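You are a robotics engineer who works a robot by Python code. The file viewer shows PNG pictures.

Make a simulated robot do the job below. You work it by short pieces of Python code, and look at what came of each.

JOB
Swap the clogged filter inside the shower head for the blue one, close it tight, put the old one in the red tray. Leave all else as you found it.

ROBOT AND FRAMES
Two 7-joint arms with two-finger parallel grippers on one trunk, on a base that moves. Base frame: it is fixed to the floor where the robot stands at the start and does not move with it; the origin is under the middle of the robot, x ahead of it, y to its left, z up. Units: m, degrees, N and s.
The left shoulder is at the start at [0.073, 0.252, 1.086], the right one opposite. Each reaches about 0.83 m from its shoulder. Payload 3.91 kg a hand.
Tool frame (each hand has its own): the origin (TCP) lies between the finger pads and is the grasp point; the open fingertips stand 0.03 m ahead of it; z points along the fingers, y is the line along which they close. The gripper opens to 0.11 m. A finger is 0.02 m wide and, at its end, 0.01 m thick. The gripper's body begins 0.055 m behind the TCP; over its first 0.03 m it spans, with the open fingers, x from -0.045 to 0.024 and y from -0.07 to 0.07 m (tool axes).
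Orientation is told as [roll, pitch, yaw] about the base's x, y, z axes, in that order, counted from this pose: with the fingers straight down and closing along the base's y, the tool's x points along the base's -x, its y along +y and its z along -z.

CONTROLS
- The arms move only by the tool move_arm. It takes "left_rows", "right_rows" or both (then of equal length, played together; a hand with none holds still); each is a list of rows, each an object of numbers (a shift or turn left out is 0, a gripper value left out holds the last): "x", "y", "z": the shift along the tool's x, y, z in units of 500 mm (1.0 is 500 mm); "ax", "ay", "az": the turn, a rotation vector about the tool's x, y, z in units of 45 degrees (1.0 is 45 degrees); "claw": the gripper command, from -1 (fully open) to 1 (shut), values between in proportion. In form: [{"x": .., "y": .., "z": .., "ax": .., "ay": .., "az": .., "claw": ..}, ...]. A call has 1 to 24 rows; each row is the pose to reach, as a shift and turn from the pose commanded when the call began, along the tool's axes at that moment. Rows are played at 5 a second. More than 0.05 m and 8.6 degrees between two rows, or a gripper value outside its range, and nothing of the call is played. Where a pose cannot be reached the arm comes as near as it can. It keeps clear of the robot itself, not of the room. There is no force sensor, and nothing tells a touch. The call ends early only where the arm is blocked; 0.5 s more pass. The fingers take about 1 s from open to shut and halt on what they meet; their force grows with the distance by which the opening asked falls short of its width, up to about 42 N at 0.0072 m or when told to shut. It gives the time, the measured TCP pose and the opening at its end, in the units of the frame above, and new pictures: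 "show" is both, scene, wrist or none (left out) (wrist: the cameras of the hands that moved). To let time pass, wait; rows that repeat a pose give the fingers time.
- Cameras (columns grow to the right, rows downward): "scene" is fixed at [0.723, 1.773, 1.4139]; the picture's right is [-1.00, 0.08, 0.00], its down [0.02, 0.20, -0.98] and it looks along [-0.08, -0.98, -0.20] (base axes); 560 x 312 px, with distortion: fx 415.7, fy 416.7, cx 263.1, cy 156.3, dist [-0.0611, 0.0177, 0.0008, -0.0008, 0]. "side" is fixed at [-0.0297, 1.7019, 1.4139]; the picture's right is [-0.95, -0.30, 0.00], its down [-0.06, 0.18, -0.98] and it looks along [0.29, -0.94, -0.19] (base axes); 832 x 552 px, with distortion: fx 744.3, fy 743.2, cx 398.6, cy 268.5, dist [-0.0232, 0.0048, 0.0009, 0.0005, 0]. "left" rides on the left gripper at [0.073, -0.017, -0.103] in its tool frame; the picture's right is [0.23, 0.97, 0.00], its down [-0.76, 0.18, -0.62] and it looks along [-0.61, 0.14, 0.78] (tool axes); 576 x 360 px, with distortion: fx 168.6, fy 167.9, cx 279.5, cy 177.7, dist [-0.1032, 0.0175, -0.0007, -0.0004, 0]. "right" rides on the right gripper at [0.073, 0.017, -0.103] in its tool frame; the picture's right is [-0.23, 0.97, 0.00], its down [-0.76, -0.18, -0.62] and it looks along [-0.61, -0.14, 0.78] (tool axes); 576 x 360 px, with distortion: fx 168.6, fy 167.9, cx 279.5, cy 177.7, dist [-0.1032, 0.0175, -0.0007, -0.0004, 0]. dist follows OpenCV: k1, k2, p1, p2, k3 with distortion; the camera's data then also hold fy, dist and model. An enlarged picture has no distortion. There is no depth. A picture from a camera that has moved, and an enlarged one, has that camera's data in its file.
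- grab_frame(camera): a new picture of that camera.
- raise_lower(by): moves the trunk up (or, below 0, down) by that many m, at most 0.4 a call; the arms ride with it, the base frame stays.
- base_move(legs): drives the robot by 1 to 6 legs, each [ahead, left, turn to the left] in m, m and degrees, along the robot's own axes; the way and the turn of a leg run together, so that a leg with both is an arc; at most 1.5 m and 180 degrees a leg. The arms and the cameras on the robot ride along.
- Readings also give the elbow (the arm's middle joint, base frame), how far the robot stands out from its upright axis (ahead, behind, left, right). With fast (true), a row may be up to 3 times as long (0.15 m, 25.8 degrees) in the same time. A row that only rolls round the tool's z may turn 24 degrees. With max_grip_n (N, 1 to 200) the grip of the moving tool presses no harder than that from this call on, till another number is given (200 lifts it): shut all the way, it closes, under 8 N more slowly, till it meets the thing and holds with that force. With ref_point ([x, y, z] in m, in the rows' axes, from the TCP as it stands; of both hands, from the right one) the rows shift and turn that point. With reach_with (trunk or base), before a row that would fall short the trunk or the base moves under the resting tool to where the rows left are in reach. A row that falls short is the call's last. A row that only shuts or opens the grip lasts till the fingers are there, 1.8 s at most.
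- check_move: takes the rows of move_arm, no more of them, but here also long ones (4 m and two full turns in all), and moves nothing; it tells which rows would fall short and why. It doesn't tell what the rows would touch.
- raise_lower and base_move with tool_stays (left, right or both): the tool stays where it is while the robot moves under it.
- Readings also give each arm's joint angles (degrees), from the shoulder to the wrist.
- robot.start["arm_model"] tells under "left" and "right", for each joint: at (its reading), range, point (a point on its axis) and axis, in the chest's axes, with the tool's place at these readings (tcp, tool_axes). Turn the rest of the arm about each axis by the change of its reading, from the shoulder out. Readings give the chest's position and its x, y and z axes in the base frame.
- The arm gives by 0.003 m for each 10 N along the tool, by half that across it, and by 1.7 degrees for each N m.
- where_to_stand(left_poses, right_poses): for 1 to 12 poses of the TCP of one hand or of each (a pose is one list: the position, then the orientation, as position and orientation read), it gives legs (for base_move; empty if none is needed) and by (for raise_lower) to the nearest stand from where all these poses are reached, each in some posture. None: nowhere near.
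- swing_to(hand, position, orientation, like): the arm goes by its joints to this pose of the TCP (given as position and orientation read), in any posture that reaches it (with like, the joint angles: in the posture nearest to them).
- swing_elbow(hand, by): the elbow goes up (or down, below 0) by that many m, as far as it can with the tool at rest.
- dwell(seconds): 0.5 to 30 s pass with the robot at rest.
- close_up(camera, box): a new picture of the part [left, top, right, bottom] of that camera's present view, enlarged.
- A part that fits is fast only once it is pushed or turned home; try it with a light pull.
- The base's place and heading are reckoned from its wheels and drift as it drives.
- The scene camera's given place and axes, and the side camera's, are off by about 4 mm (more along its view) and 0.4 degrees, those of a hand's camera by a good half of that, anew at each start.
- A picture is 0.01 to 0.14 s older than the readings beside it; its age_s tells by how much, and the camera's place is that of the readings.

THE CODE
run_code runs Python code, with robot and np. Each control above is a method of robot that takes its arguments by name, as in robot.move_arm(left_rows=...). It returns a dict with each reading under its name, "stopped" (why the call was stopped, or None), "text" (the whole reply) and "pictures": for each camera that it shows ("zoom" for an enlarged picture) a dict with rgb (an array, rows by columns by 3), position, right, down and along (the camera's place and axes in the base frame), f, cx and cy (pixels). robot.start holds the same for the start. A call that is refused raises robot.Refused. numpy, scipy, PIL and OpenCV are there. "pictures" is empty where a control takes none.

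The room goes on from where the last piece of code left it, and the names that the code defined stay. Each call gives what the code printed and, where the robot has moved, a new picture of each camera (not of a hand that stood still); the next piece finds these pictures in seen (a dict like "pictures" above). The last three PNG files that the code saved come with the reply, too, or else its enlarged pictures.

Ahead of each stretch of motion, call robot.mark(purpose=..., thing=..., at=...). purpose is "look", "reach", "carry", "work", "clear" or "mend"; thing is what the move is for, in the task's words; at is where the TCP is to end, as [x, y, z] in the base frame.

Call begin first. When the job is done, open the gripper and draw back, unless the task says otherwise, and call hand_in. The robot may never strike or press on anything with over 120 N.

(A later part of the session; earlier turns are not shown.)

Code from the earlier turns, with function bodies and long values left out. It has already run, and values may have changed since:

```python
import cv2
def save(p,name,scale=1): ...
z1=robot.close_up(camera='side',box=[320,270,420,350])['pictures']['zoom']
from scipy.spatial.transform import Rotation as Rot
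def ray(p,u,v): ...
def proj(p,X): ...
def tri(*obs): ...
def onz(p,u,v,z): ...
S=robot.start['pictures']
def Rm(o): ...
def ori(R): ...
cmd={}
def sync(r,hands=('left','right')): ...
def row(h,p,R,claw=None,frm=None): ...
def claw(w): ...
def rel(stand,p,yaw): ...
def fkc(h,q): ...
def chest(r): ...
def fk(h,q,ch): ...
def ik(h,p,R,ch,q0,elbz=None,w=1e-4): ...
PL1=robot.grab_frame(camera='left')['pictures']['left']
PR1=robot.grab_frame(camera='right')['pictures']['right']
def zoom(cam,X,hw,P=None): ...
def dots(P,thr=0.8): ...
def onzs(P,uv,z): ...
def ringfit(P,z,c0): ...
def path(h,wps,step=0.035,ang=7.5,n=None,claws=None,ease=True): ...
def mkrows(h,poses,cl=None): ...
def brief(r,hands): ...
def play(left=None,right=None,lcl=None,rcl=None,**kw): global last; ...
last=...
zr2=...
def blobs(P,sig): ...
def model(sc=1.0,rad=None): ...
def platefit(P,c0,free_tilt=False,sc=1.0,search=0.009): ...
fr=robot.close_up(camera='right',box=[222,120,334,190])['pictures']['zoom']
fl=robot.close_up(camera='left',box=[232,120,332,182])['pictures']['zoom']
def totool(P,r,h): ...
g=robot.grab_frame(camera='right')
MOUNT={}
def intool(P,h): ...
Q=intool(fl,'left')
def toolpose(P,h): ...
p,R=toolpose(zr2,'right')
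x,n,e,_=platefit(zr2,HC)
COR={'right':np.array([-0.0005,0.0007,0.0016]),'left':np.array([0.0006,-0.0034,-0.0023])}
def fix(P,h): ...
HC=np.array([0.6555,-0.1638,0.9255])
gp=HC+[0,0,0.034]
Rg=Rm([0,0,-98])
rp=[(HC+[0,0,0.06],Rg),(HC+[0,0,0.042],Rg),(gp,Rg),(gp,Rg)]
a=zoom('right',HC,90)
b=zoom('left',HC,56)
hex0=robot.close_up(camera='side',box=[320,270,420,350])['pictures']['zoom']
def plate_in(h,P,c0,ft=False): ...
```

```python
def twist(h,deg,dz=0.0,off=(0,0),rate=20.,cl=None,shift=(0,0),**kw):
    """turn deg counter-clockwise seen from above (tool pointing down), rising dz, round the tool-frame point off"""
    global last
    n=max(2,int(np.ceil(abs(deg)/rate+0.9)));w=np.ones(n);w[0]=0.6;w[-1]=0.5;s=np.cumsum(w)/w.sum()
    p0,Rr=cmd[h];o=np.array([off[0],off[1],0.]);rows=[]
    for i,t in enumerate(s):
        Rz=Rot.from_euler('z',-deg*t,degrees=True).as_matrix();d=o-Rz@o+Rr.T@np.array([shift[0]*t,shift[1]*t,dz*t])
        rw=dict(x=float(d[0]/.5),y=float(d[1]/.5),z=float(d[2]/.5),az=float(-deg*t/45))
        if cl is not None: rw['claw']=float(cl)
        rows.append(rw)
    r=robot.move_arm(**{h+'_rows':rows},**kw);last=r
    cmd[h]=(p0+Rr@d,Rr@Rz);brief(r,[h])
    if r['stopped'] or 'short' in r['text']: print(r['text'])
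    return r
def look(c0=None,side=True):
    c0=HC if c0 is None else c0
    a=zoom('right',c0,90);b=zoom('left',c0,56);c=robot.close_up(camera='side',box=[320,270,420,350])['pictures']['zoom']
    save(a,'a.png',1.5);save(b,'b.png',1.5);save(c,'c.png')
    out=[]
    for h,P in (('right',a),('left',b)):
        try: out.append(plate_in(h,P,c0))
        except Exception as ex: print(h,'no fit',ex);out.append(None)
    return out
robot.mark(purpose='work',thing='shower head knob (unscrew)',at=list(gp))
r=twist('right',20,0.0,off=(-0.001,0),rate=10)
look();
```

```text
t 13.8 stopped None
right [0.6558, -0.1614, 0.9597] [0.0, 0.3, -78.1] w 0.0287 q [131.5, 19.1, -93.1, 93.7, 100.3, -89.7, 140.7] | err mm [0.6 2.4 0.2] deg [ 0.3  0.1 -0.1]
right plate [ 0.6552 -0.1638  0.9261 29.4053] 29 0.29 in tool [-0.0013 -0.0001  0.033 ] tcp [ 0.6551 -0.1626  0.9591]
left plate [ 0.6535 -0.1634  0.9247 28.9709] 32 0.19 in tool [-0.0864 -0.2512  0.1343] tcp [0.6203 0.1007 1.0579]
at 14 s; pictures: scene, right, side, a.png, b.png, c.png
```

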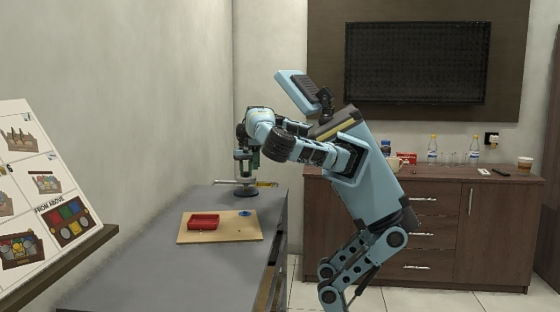

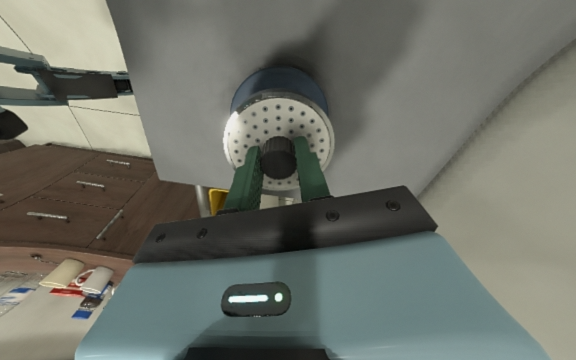

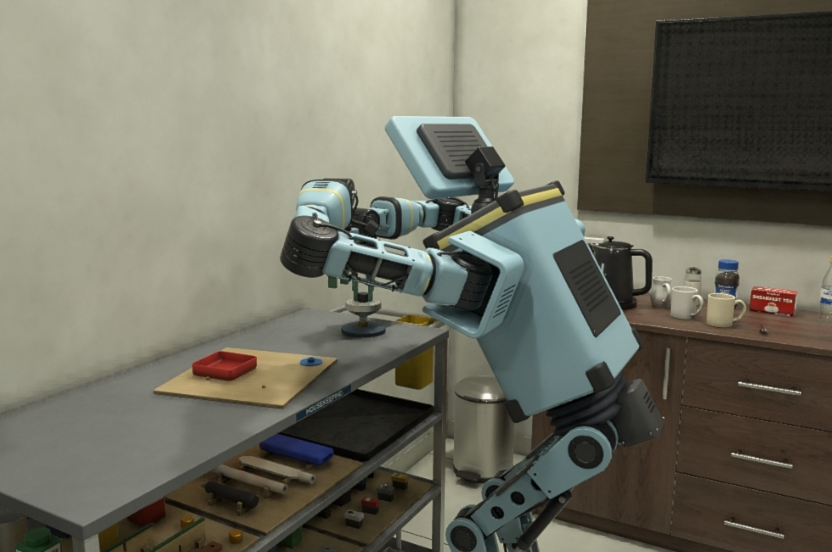

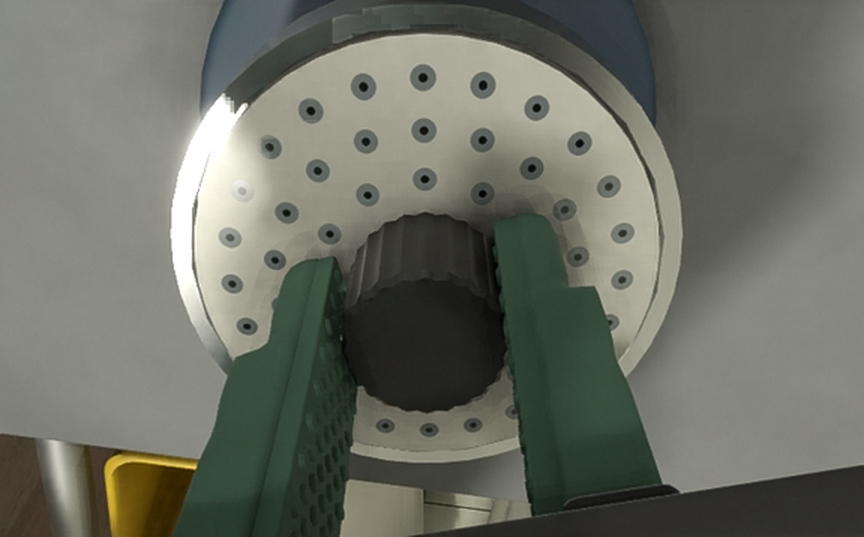

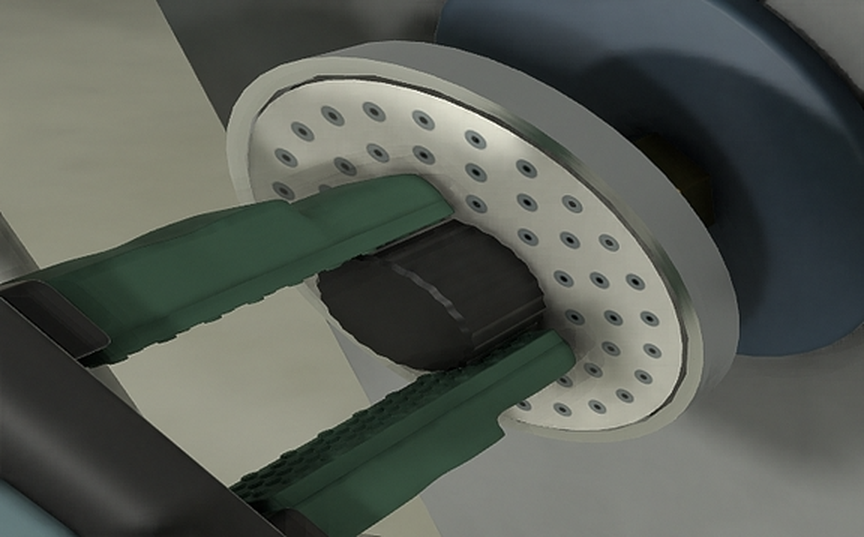

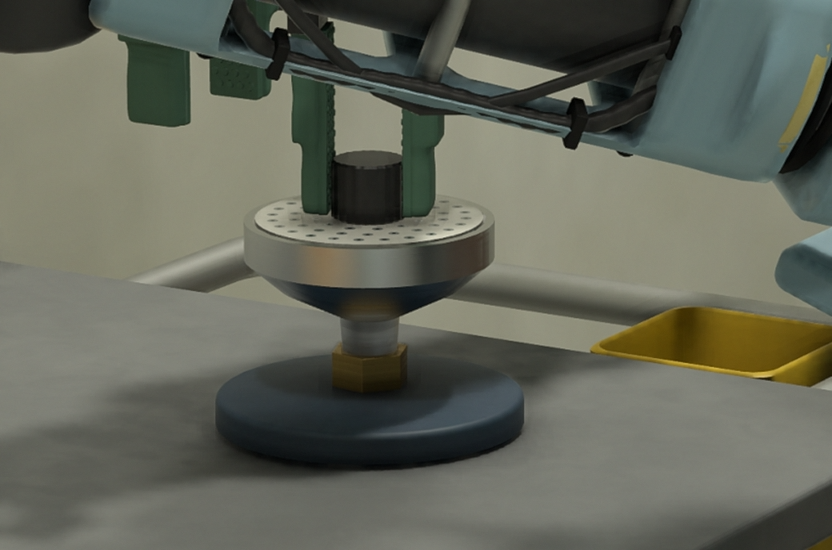

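```python
r=twist('right',140,0.0012,off=(-0.0012,0),rate=20)
look();
```

```text
t 15.7 stopped None
right [0.6545, -0.164, 0.9594] [-0.1, 0.1, 61.9] w 0.0287 q [126.6, 19.4, -86.8, 94.1, 95.8, -94.8, 1.3] | err mm [-0.3  2.  -1.3] deg [-0.1 -0.  -0.1]
right plate [ 0.6558 -0.1636  0.9268 49.6057] 30 0.31 in tool [-0.0013 -0.0001  0.033 ] tcp [ 0.6551 -0.1646  0.9597]
left plate [ 0.6536 -0.1634  0.9249 48.5354] 35 0.17 in tool [-0.0864 -0.2511  0.1337] tcp [0.6205 0.1006 1.0576]
at 16 s; pictures: scene, right, side, a.png, b.png, c.png
```

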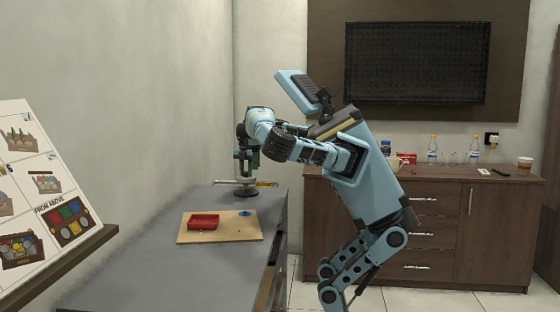

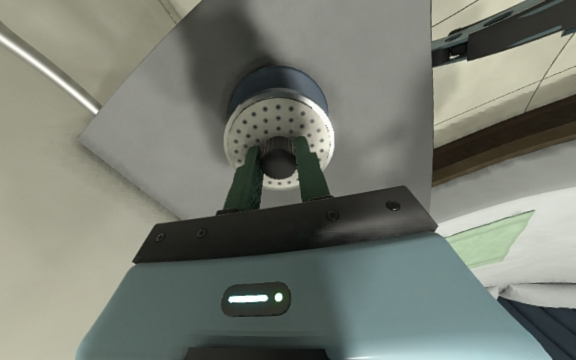

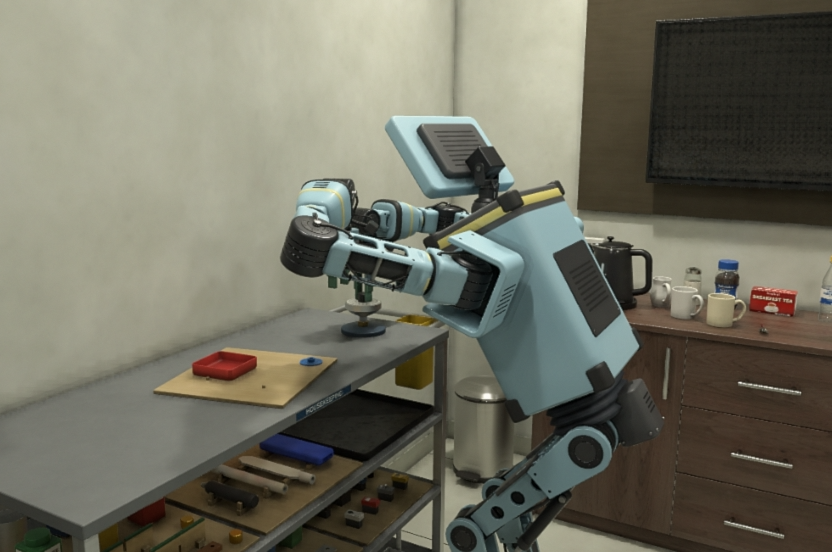

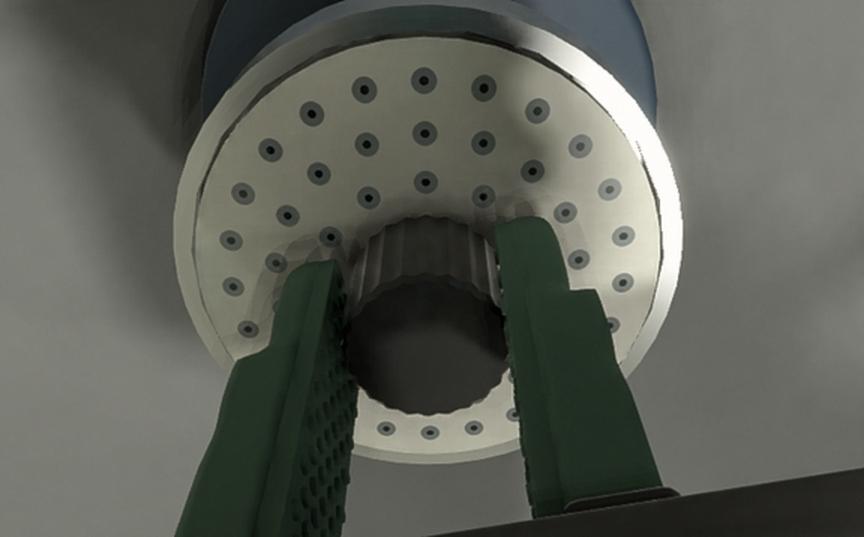

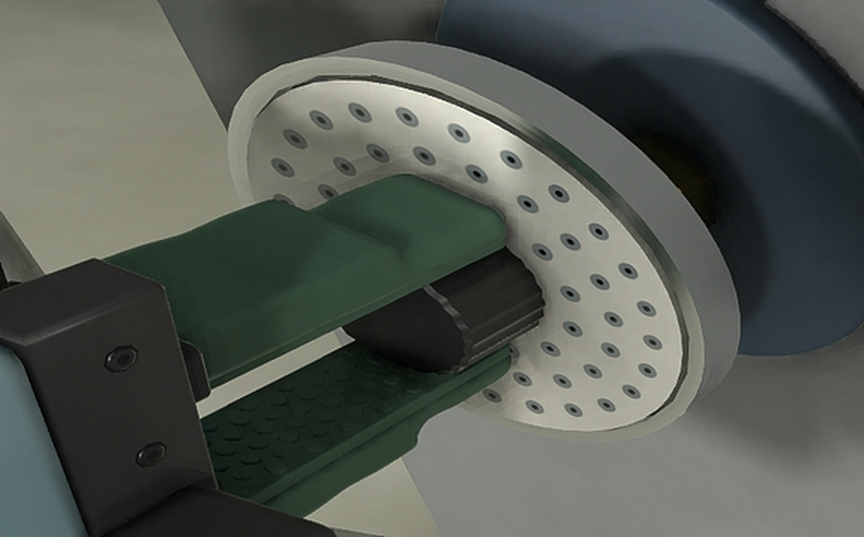

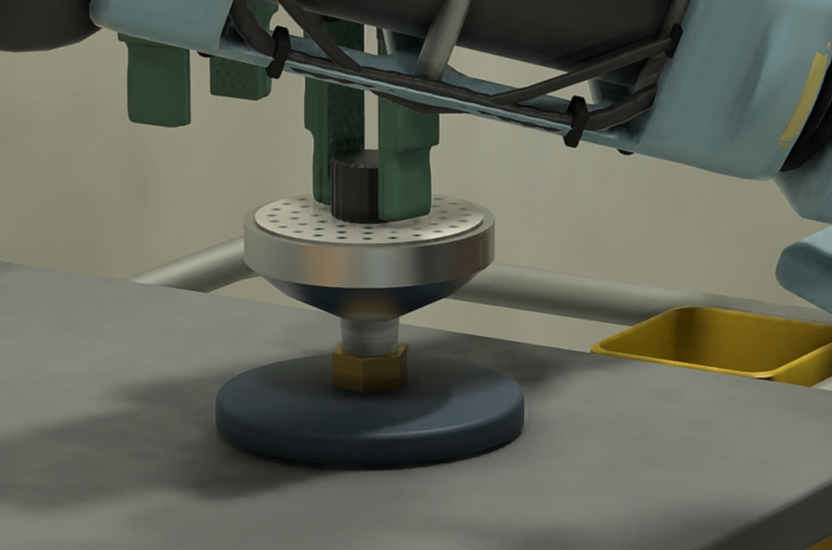

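```python
r=twist('right',160,0.0012,off=(-0.0012,0),rate=20,shift=(0,0.001))
look();
```

```text
t 17.9 stopped None
right [0.656, -0.1617, 0.9609] [-0.1, 0.1, -137.7] w 0.0287 q [123.0, 18.8, -82.2, 93.7, 92.8, -98.2, -158.9] | err mm [-0.3  1.5 -1. ] deg [ 0.1 -0.   0.3]
right plate [ 0.6548 -0.1648  0.9262 29.8849] 30 0.25 in tool [-0.0012 -0.0001  0.0329] tcp [ 0.6557 -0.1641  0.959 ]
left plate [ 0.6534 -0.1632  0.9259 29.3495] 39 0.22 in tool [-0.086  -0.251   0.1329] tcp [0.6206 0.1006 1.0578]
at 18 s; pictures: scene, right, side, a.png, b.png, c.png
```

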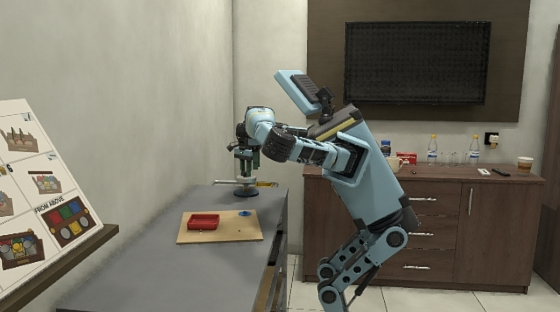

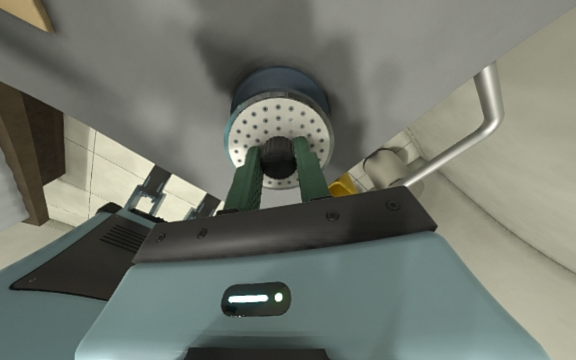

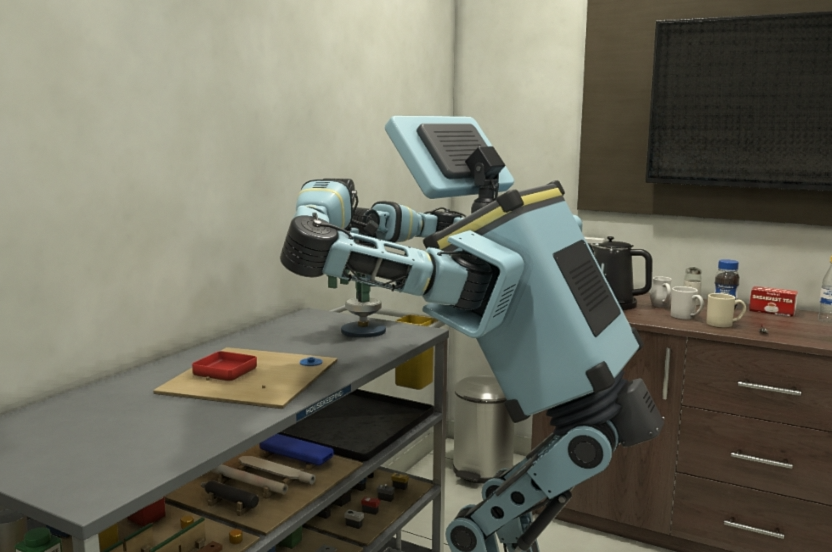

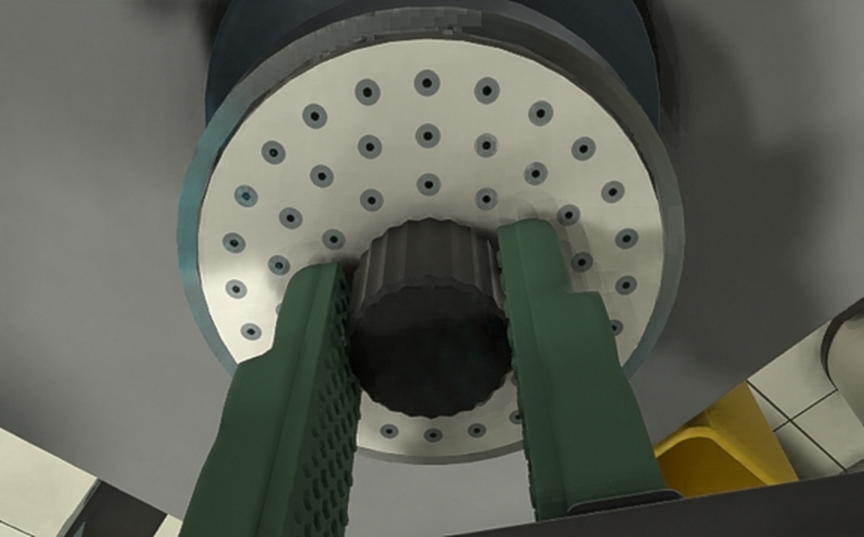

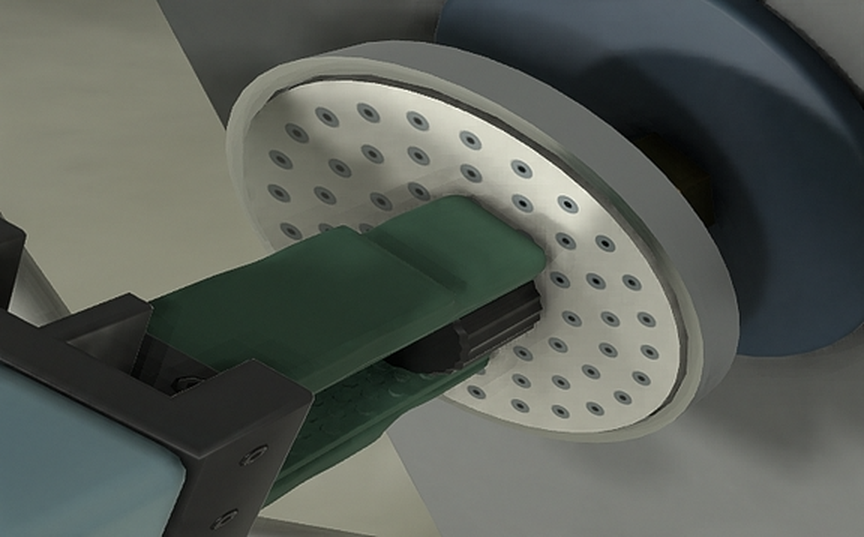

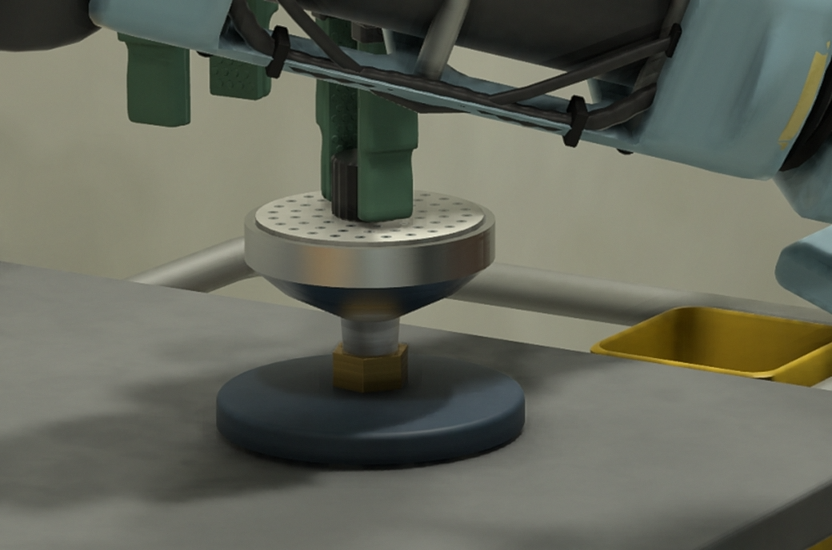

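```python
r=twist('right',6,0.002,off=(-0.0012,0),rate=20)
look();
```

```text
t 18.5 stopped None
right [0.6559, -0.1617, 0.961] [0.0, 0.1, -132.2] w 0.0287 q [123.5, 18.9, -83.1, 93.6, 93.3, -97.5, -164.4] | err mm [-0.3  1.4 -2.9] deg [ 0.1 -0.1 -0.2]
right plate [ 0.6541 -0.1638  0.9273 35.4099] 30 0.25 in tool [-0.0012 -0.0001  0.0328] tcp [ 0.655  -0.1631  0.9601]
left plate [ 0.6532 -0.1633  0.9257 34.2817] 38 0.22 in tool [-0.0856 -0.2509  0.133 ] tcp [0.6208 0.1003 1.0577]
at 18 s; pictures: scene, right, side, a.png, b.png, c.png
```

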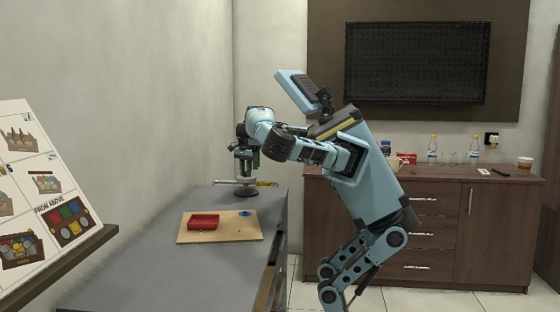

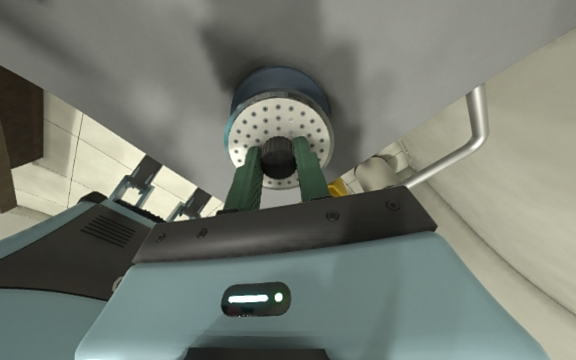

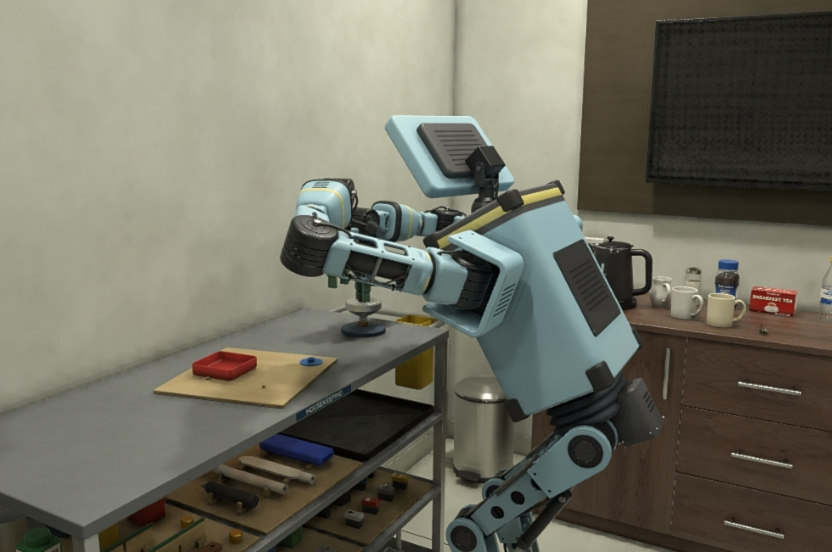

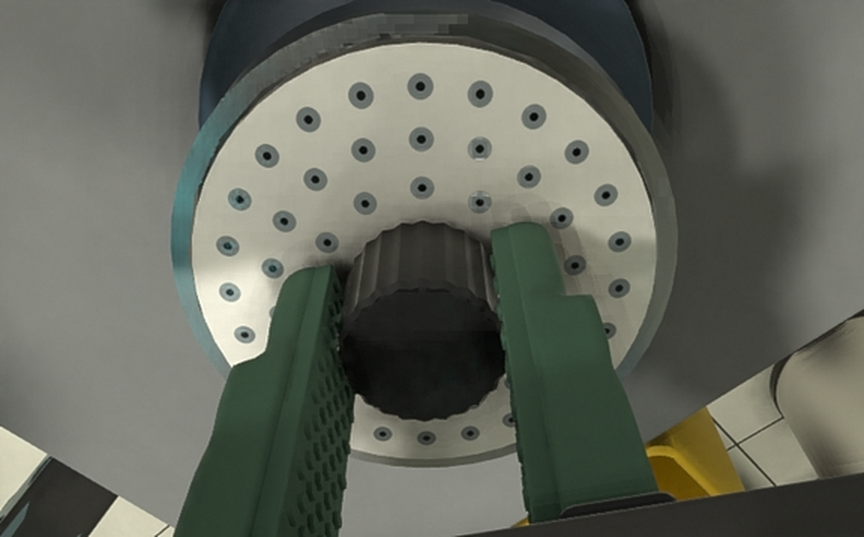

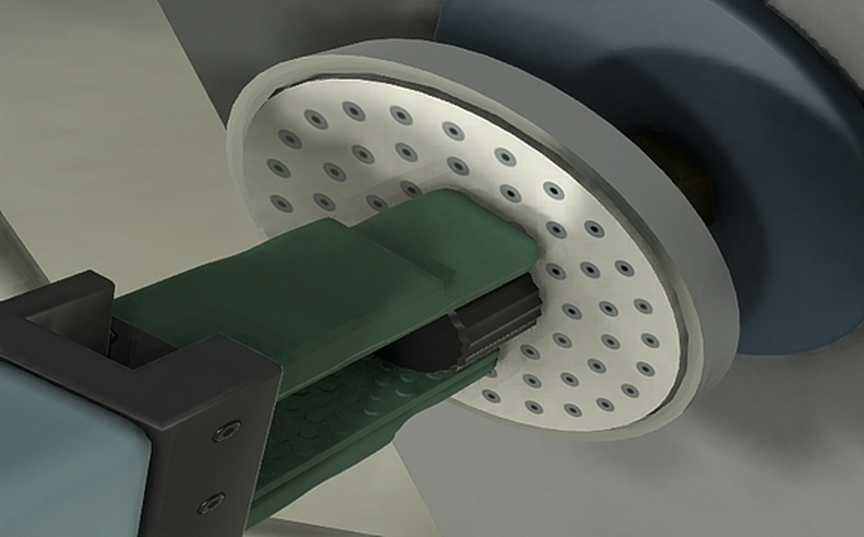

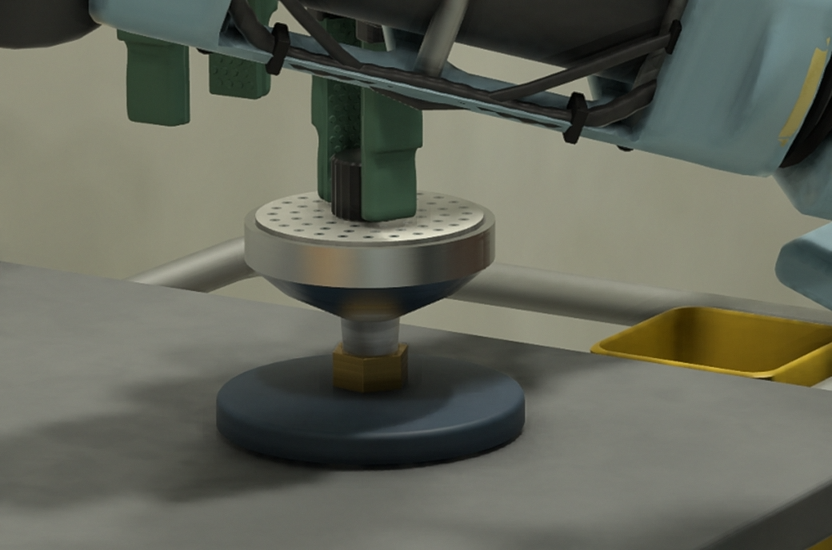

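```python
def sideshot(): return robot.close_up(camera='side',box=[320,270,420,350])['pictures']['zoom']
def reg(A,B,box):
    l,t,rr,b=box;a=cv2.cvtColor(A['rgb'],cv2.COLOR_RGB2GRAY).astype(np.float32);bb=cv2.cvtColor(B['rgb'],cv2.COLOR_RGB2GRAY).astype(np.float32)
    a=cv2.GaussianBlur(a,(0,0),1);bb=cv2.GaussianBlur(bb,(0,0),1)
    m=12;res=cv2.matchTemplate(bb[t-m:b+m,l-m:rr+m],a[t:b,l:rr],cv2.TM_CCOEFF_NORMED);v,u=np.unravel_index(res.argmax(),res.shape)
    def pk(y0,y1,y2): return 0.5*(y0-y2)/(y0-2*y1+y2)
    try: return round(u-m+pk(*res[v,u-1:u+2]),2),round(v-m+pk(*res[v-1:v+2,u]),2),round(float(res.max()),3)
    except Exception: return u-m,v-m,res.max()
def standcheck():
    c=sideshot()
    for nm,bx in (('baseL',(200,380,260,450)),('baseR',(490,380,545,450)),('hex',(325,335,415,395)),('hexedge',(352,360,375,390)),('bin',(585,300,700,370)),('rim',(235,235,300,290))): print(nm,reg(z1,c,bx),end='; ')
    print();return c
c=standcheck();c=standcheck()
```

```text
baseL (np.float64(0.88), np.float64(-0.16), 0.928); baseR (np.float64(0.23), np.float64(1.34), 0.904); hex (np.float64(1.62), np.float64(-1.15), 0.955); hexedge (np.int64(12), np.int64(0), np.float32(0.9727064)); bin (np.float64(-6.29), np.float64(-0.78), 0.701); rim (np.float64(0.97), np.float64(-1.93), 0.857); 
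baseL (np.float64(0.87), np.float64(-0.14), 0.927); baseR (np.float64(0.23), np.float64(1.36), 0.904); hex (np.float64(1.62), np.float64(-1.17), 0.955); hexedge (np.int64(12), np.int64(0), np.float32(0.9724879)); bin (np.float64(-6.3), np.float64(-0.78), 0.701); rim (np.float64(0.96), np.float64(-1.94), 0.857);
at 18 s; pictures: 080_zoom.png, 081_zoom.png
```

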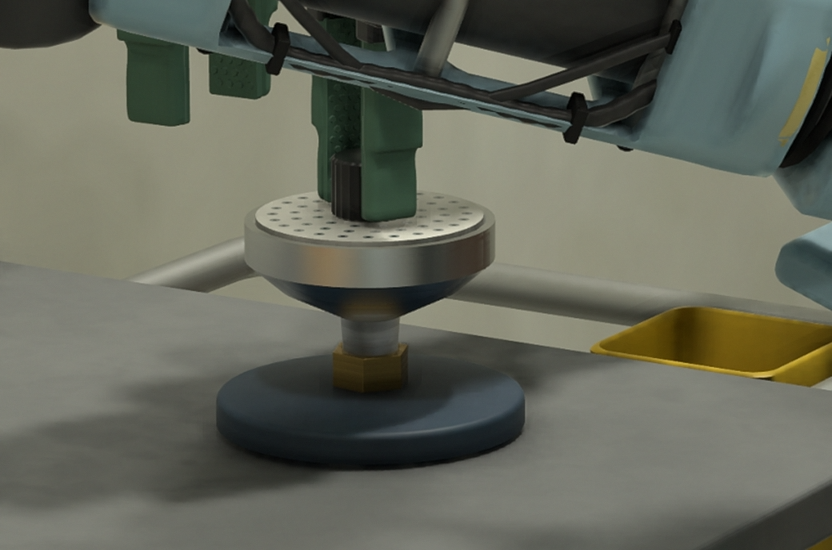

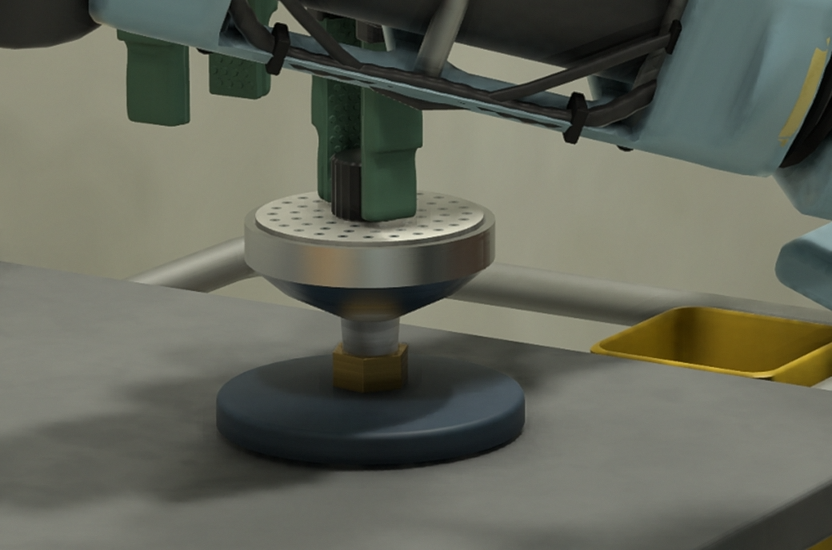

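```python
def rewind(h,deg,p_end,w=0.044,rate=23.,pre=1):
    """open, then turn deg (ccw from above) while going to p_end"""
    global last
    p0,Rr=cmd[h];n=int(np.ceil(abs(deg)/rate+0.9));wt=np.ones(n);wt[0]=0.5;wt[-1]=0.5;s=np.cumsum(wt)/wt.sum()
    d=Rr.T@(np.array(p_end)-p0)/0.5
    rows=[dict(claw=claw(w))]*pre+[dict(x=float(d[0]*min(1,3*t)),y=float(d[1]*min(1,3*t)),z=float(d[2]*min(1,3*t)),az=float(-deg*t/45),claw=claw(w)) for t in s]
    r=robot.move_arm(**{h+'_rows':rows});last=r
    cmd[h]=(np.array(p_end,float),Rr@Rot.from_euler('z',-deg,degrees=True).as_matrix());brief(r,[h])
    if r['stopped'] or 'short' in r['text']: print(r['text'])
    return r
ax=cmd['right'][0]+cmd['right'][1]@np.array([-0.0012,0,0]);print(ax)
pe=np.array([ax[0],ax[1],0.9595+0.0013])
robot.mark(purpose='work',thing='shower head knob (regrip to unscrew)',at=list(pe))
r=rewind('right',-326,pe)
look();
```

```text
[ 0.65540241 -0.1639859   0.9639    ]
t 22.5 stopped None
right [0.6556, -0.164, 0.9604] [-0.1, -0.1, -98.1] w 0.0436 q [132.3, 19.1, -94.0, 93.6, 101.0, -89.3, 160.4] | err mm [ 0.2 -0.  -0.4] deg [-0.1  0.1 -0.1]
right plate [ 0.6543 -0.1646  0.9262 33.7155] 31 0.35 in tool [0.0001 0.     0.0342] tcp [ 0.6543 -0.1647  0.9604]
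left plate [ 0.6534 -0.1637  0.9258 35.4249] 29 0.17 in tool [-0.0863 -0.2512  0.1333] tcp [0.6203 0.1003 1.058 ]
at 22 s; pictures: scene, right, side, a.png, b.png, c.png
```

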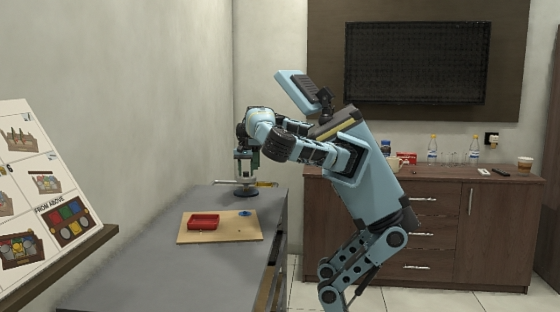

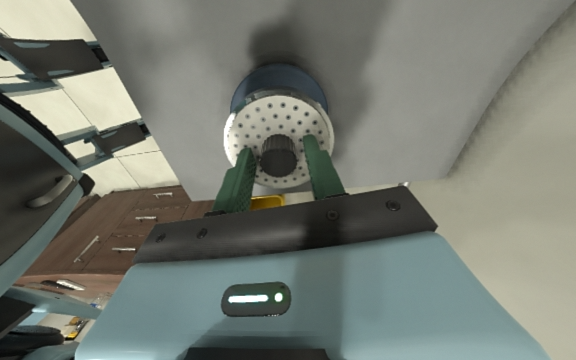

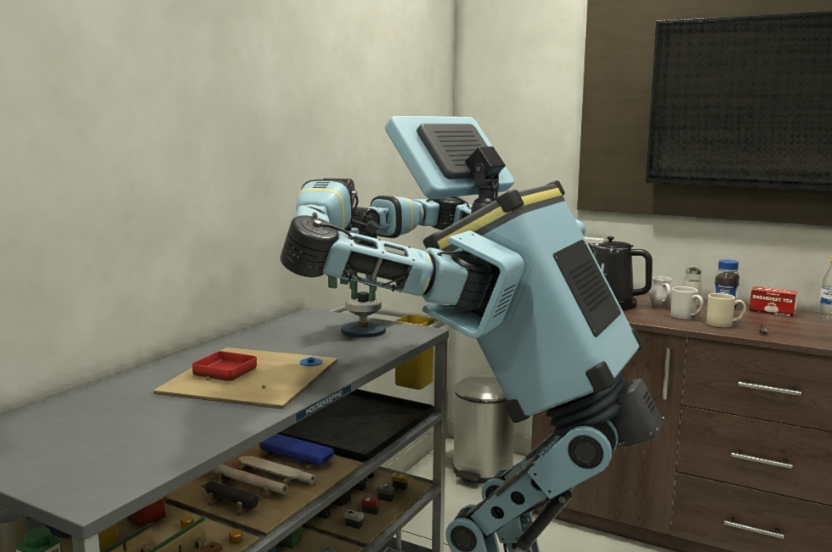

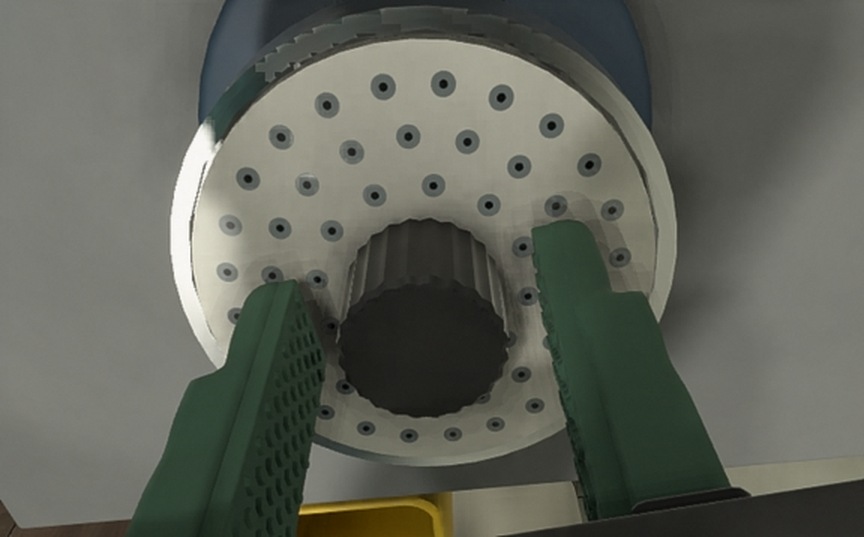

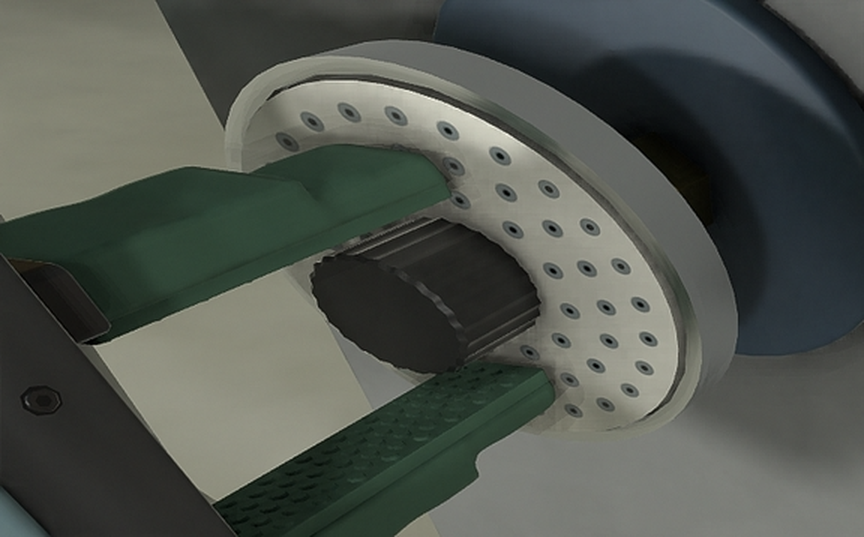

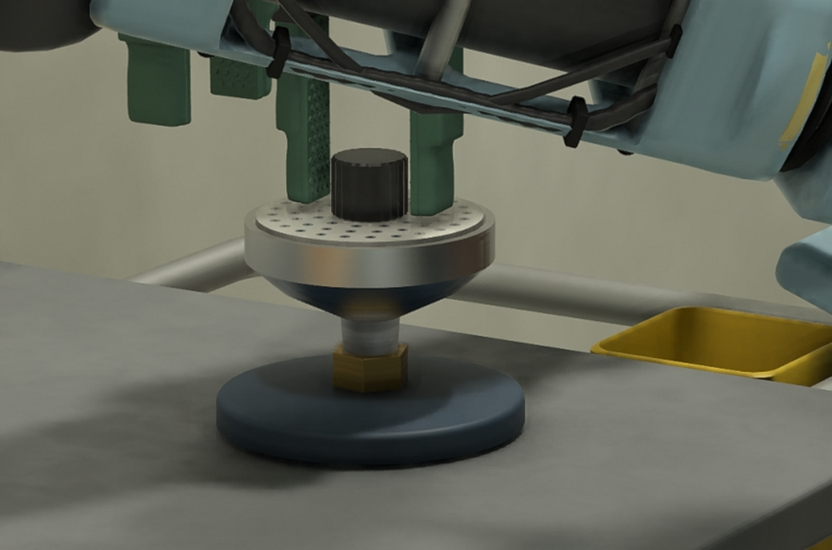

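```python
def grip(h,c=1.0,**kw):
    global last
    r=robot.move_arm(**{h+'_rows':[dict(claw=c)]},**kw);last=r;brief(r,[h]);return r
robot.mark(purpose='work',thing='shower head knob (unscrew)',at=list(pe+[0,0,0.0025]))
grip('right')
r=twist('right',162,0.0025,rate=21)
look();
```

```text
t 23.2 stopped None
right [0.6554, -0.1639, 0.9603] [-0.1, -0.1, -98.1] w 0.029 q [132.3, 19.2, -93.9, 93.7, 100.9, -89.3, 160.5] | err mm [-0.   0.1 -0.5] deg [-0.1  0.1 -0.1]
t 25.4 stopped None
right [0.6553, -0.1641, 0.9608] [-0.1, -0.1, 64.2] w 0.029 q [126.2, 19.3, -86.5, 93.9, 95.6, -94.9, -0.9] | err mm [-0.1 -0.1 -2.5] deg [ 0.  -0.1  0.2]
right plate [ 0.6549 -0.1638  0.9275 17.7677] 31 0.31 in tool [-0.     -0.0002  0.0338] tcp [ 0.6547 -0.1637  0.9613]
left plate [ 0.6534 -0.1633  0.9266 16.4359] 35 0.21 in tool [-0.0859 -0.2508  0.1322] tcp [0.6207 0.1003 1.0577]
at 25 s; pictures: scene, right, side, a.png, b.png, c.png
```

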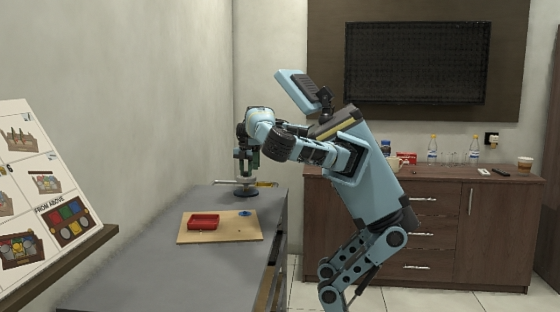

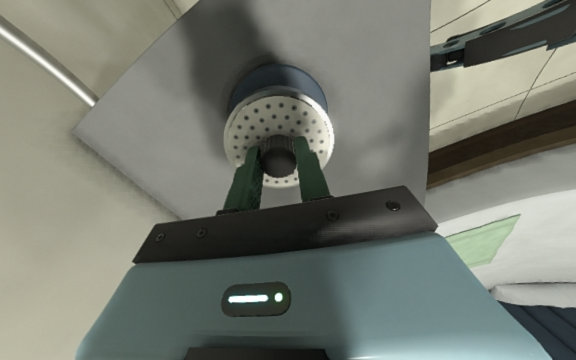

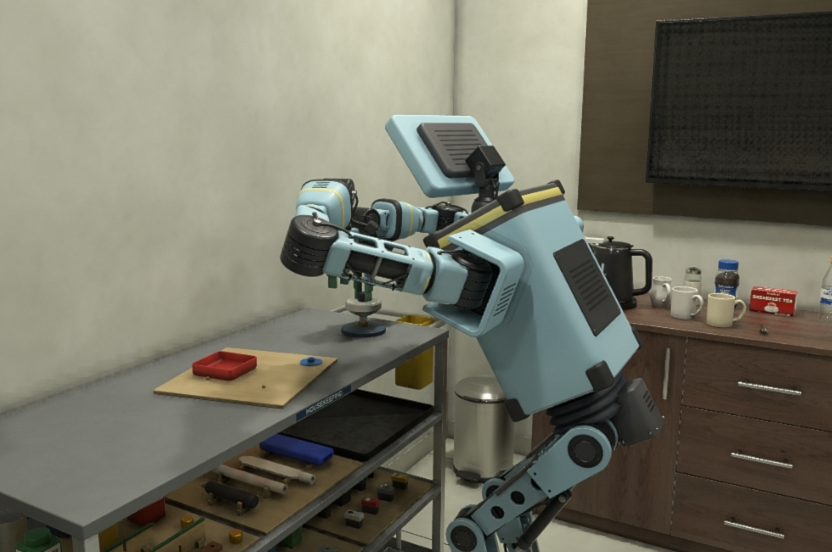

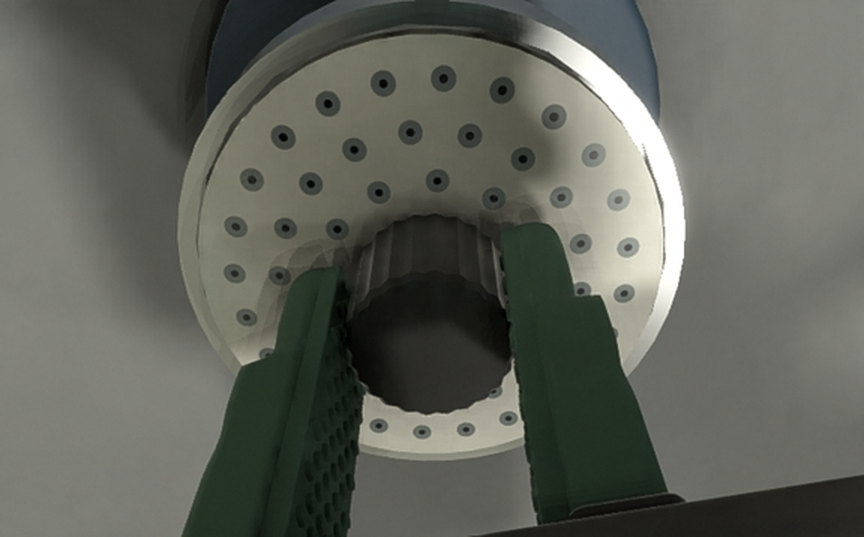

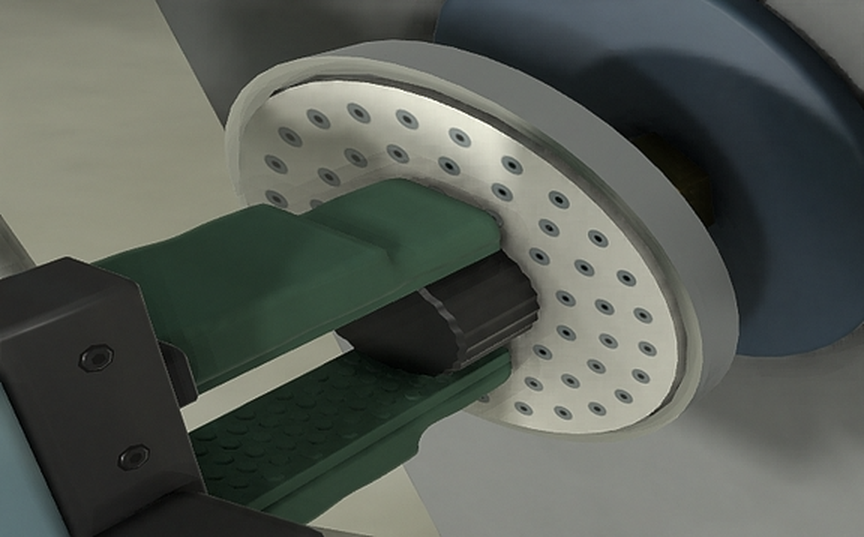

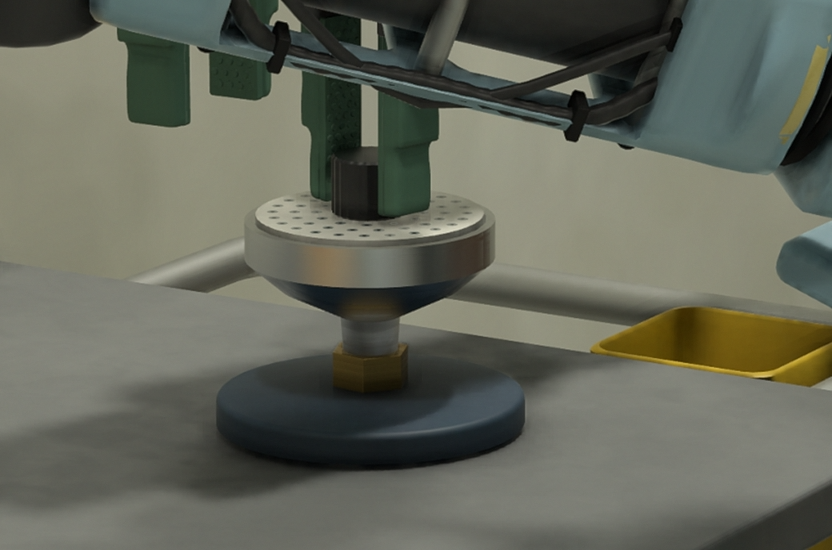

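```python
r=twist('right',162,0.0010,rate=21)
look();
```

```text
t 27.5 stopped None
right [0.6546, -0.1641, 0.9614] [-0.1, 0.0, -133.8] w 0.029 q [123.1, 18.8, -82.2, 93.6, 93.0, -98.5, -162.7] | err mm [-0.8 -0.1 -2.9] deg [0.1 0.1 0.2]
right plate [ 0.6544 -0.1647  0.9281 -0.2197] 32 0.29 in tool [ 0.0001 -0.0001  0.0336] tcp [ 0.6544 -0.1649  0.9617]
left plate [ 0.6532 -0.1636  0.9272 58.6827] 38 0.19 in tool [-0.0855 -0.2511  0.1317] tcp [0.6208 0.1002 1.0579]
at 27 s; pictures: scene, right, side, a.png, b.png, c.png
```

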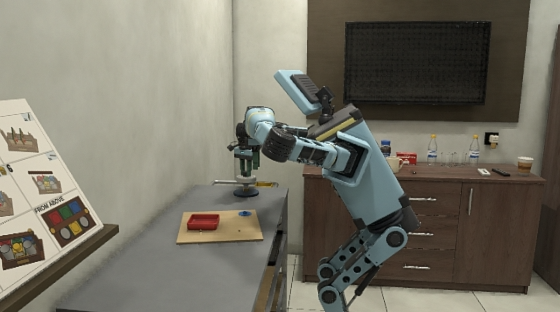

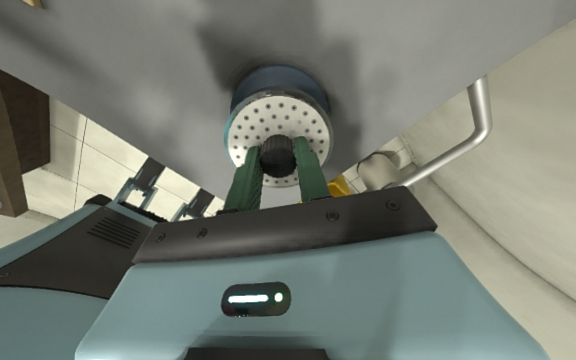

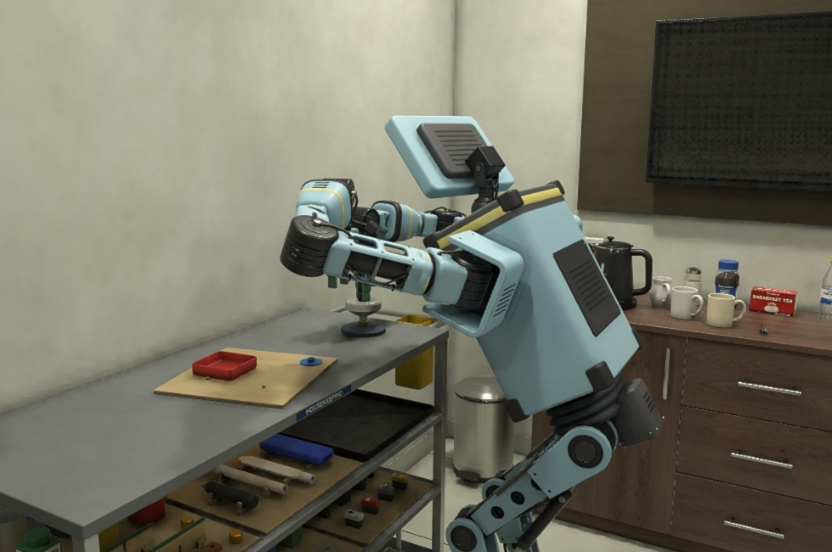

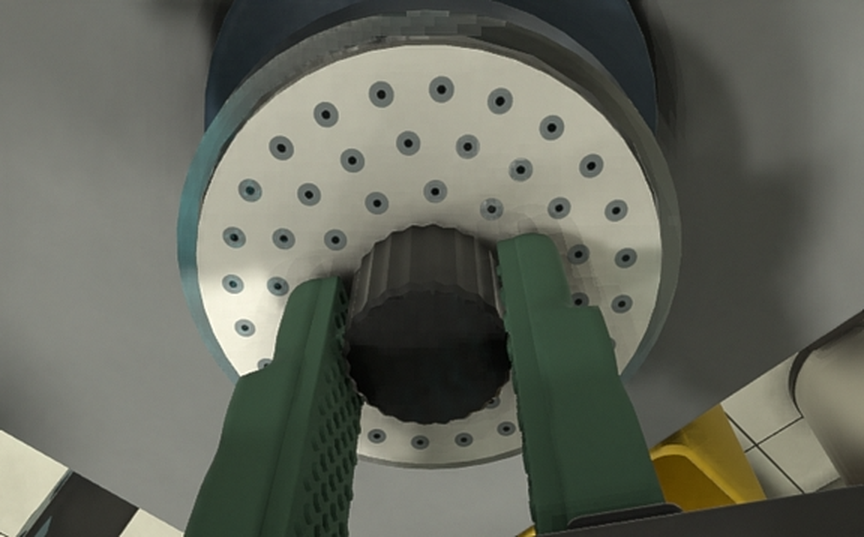

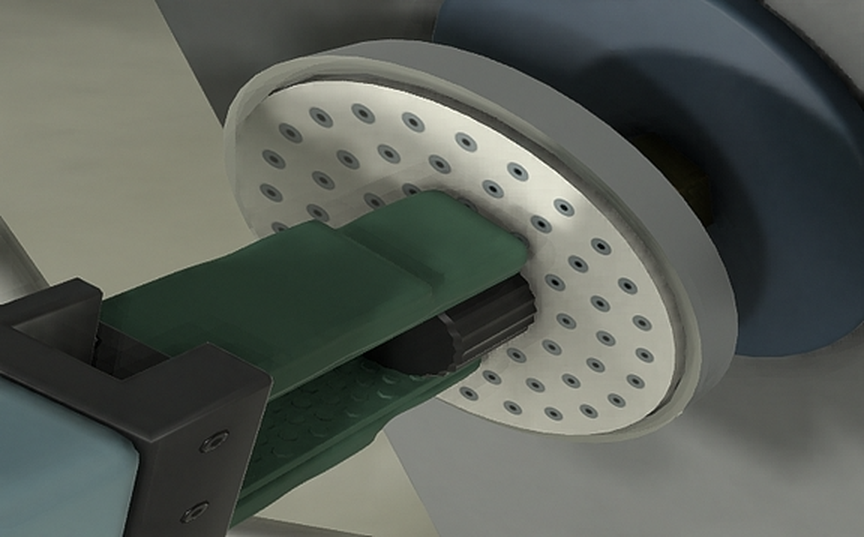

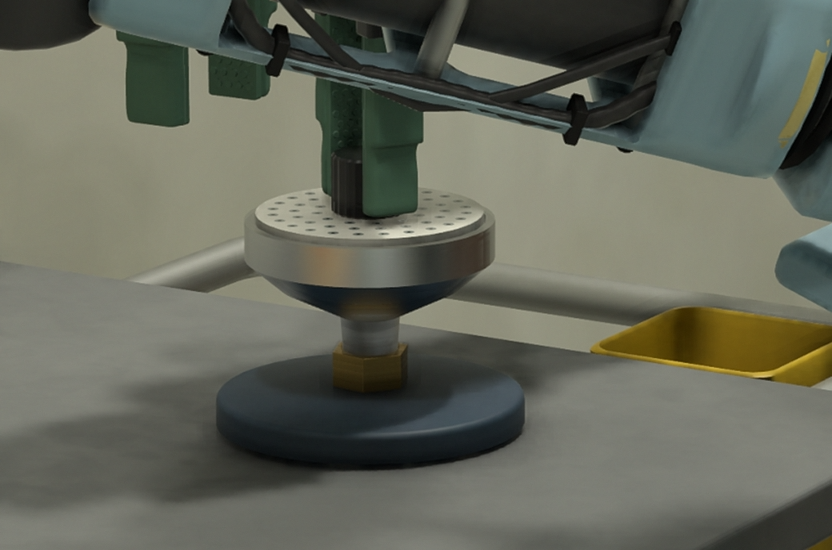

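```python
pe=np.array([0.6554,-0.1640,0.9595+0.0025])
robot.mark(purpose='work',thing='shower head knob (regrip and unscrew)',at=list(pe))
r=rewind('right',-324,pe)
grip('right')
r=twist('right',162,0.0027,rate=21)
look();
```

```text
t 31.3 stopped None
right [0.6569, -0.1648, 0.9611] [-0.2, 0.0, -98.1] w 0.0438 q [131.9, 19.2, -93.1, 93.4, 100.7, -90.1, 160.3] | err mm [ 1.5 -0.8 -0.9] deg [ 0.   0.2 -0.1]
t 31.9 stopped None
right [0.6549, -0.1638, 0.9627] [-0.3, 0.0, -98.0] w 0.0289 q [131.9, 19.1, -93.1, 93.4, 100.8, -90.2, 160.3] | err mm [-0.5  0.2  0.7] deg [0.  0.3 0. ]
t 34.1 stopped None
right [0.6553, -0.1642, 0.9625] [-0.3, -0.1, 64.2] w 0.0289 q [126.0, 19.2, -86.0, 93.9, 95.3, -95.3, -0.7] | err mm [-0.1 -0.2 -2.2] deg [-0.  -0.3  0.2]
right plate [ 0.6562 -0.1642  0.9278 41.9582] 31 0.38 in tool [ 0.0002 -0.0001  0.0342] tcp [ 0.656 -0.164  0.962]
left plate [ 0.6534 -0.1637  0.9275 40.758 ] 35 0.22 in tool [-0.0859 -0.2512  0.1311] tcp [0.6208 0.1003 1.0576]
at 34 s; pictures: scene, right, side, a.png, b.png, c.png
```

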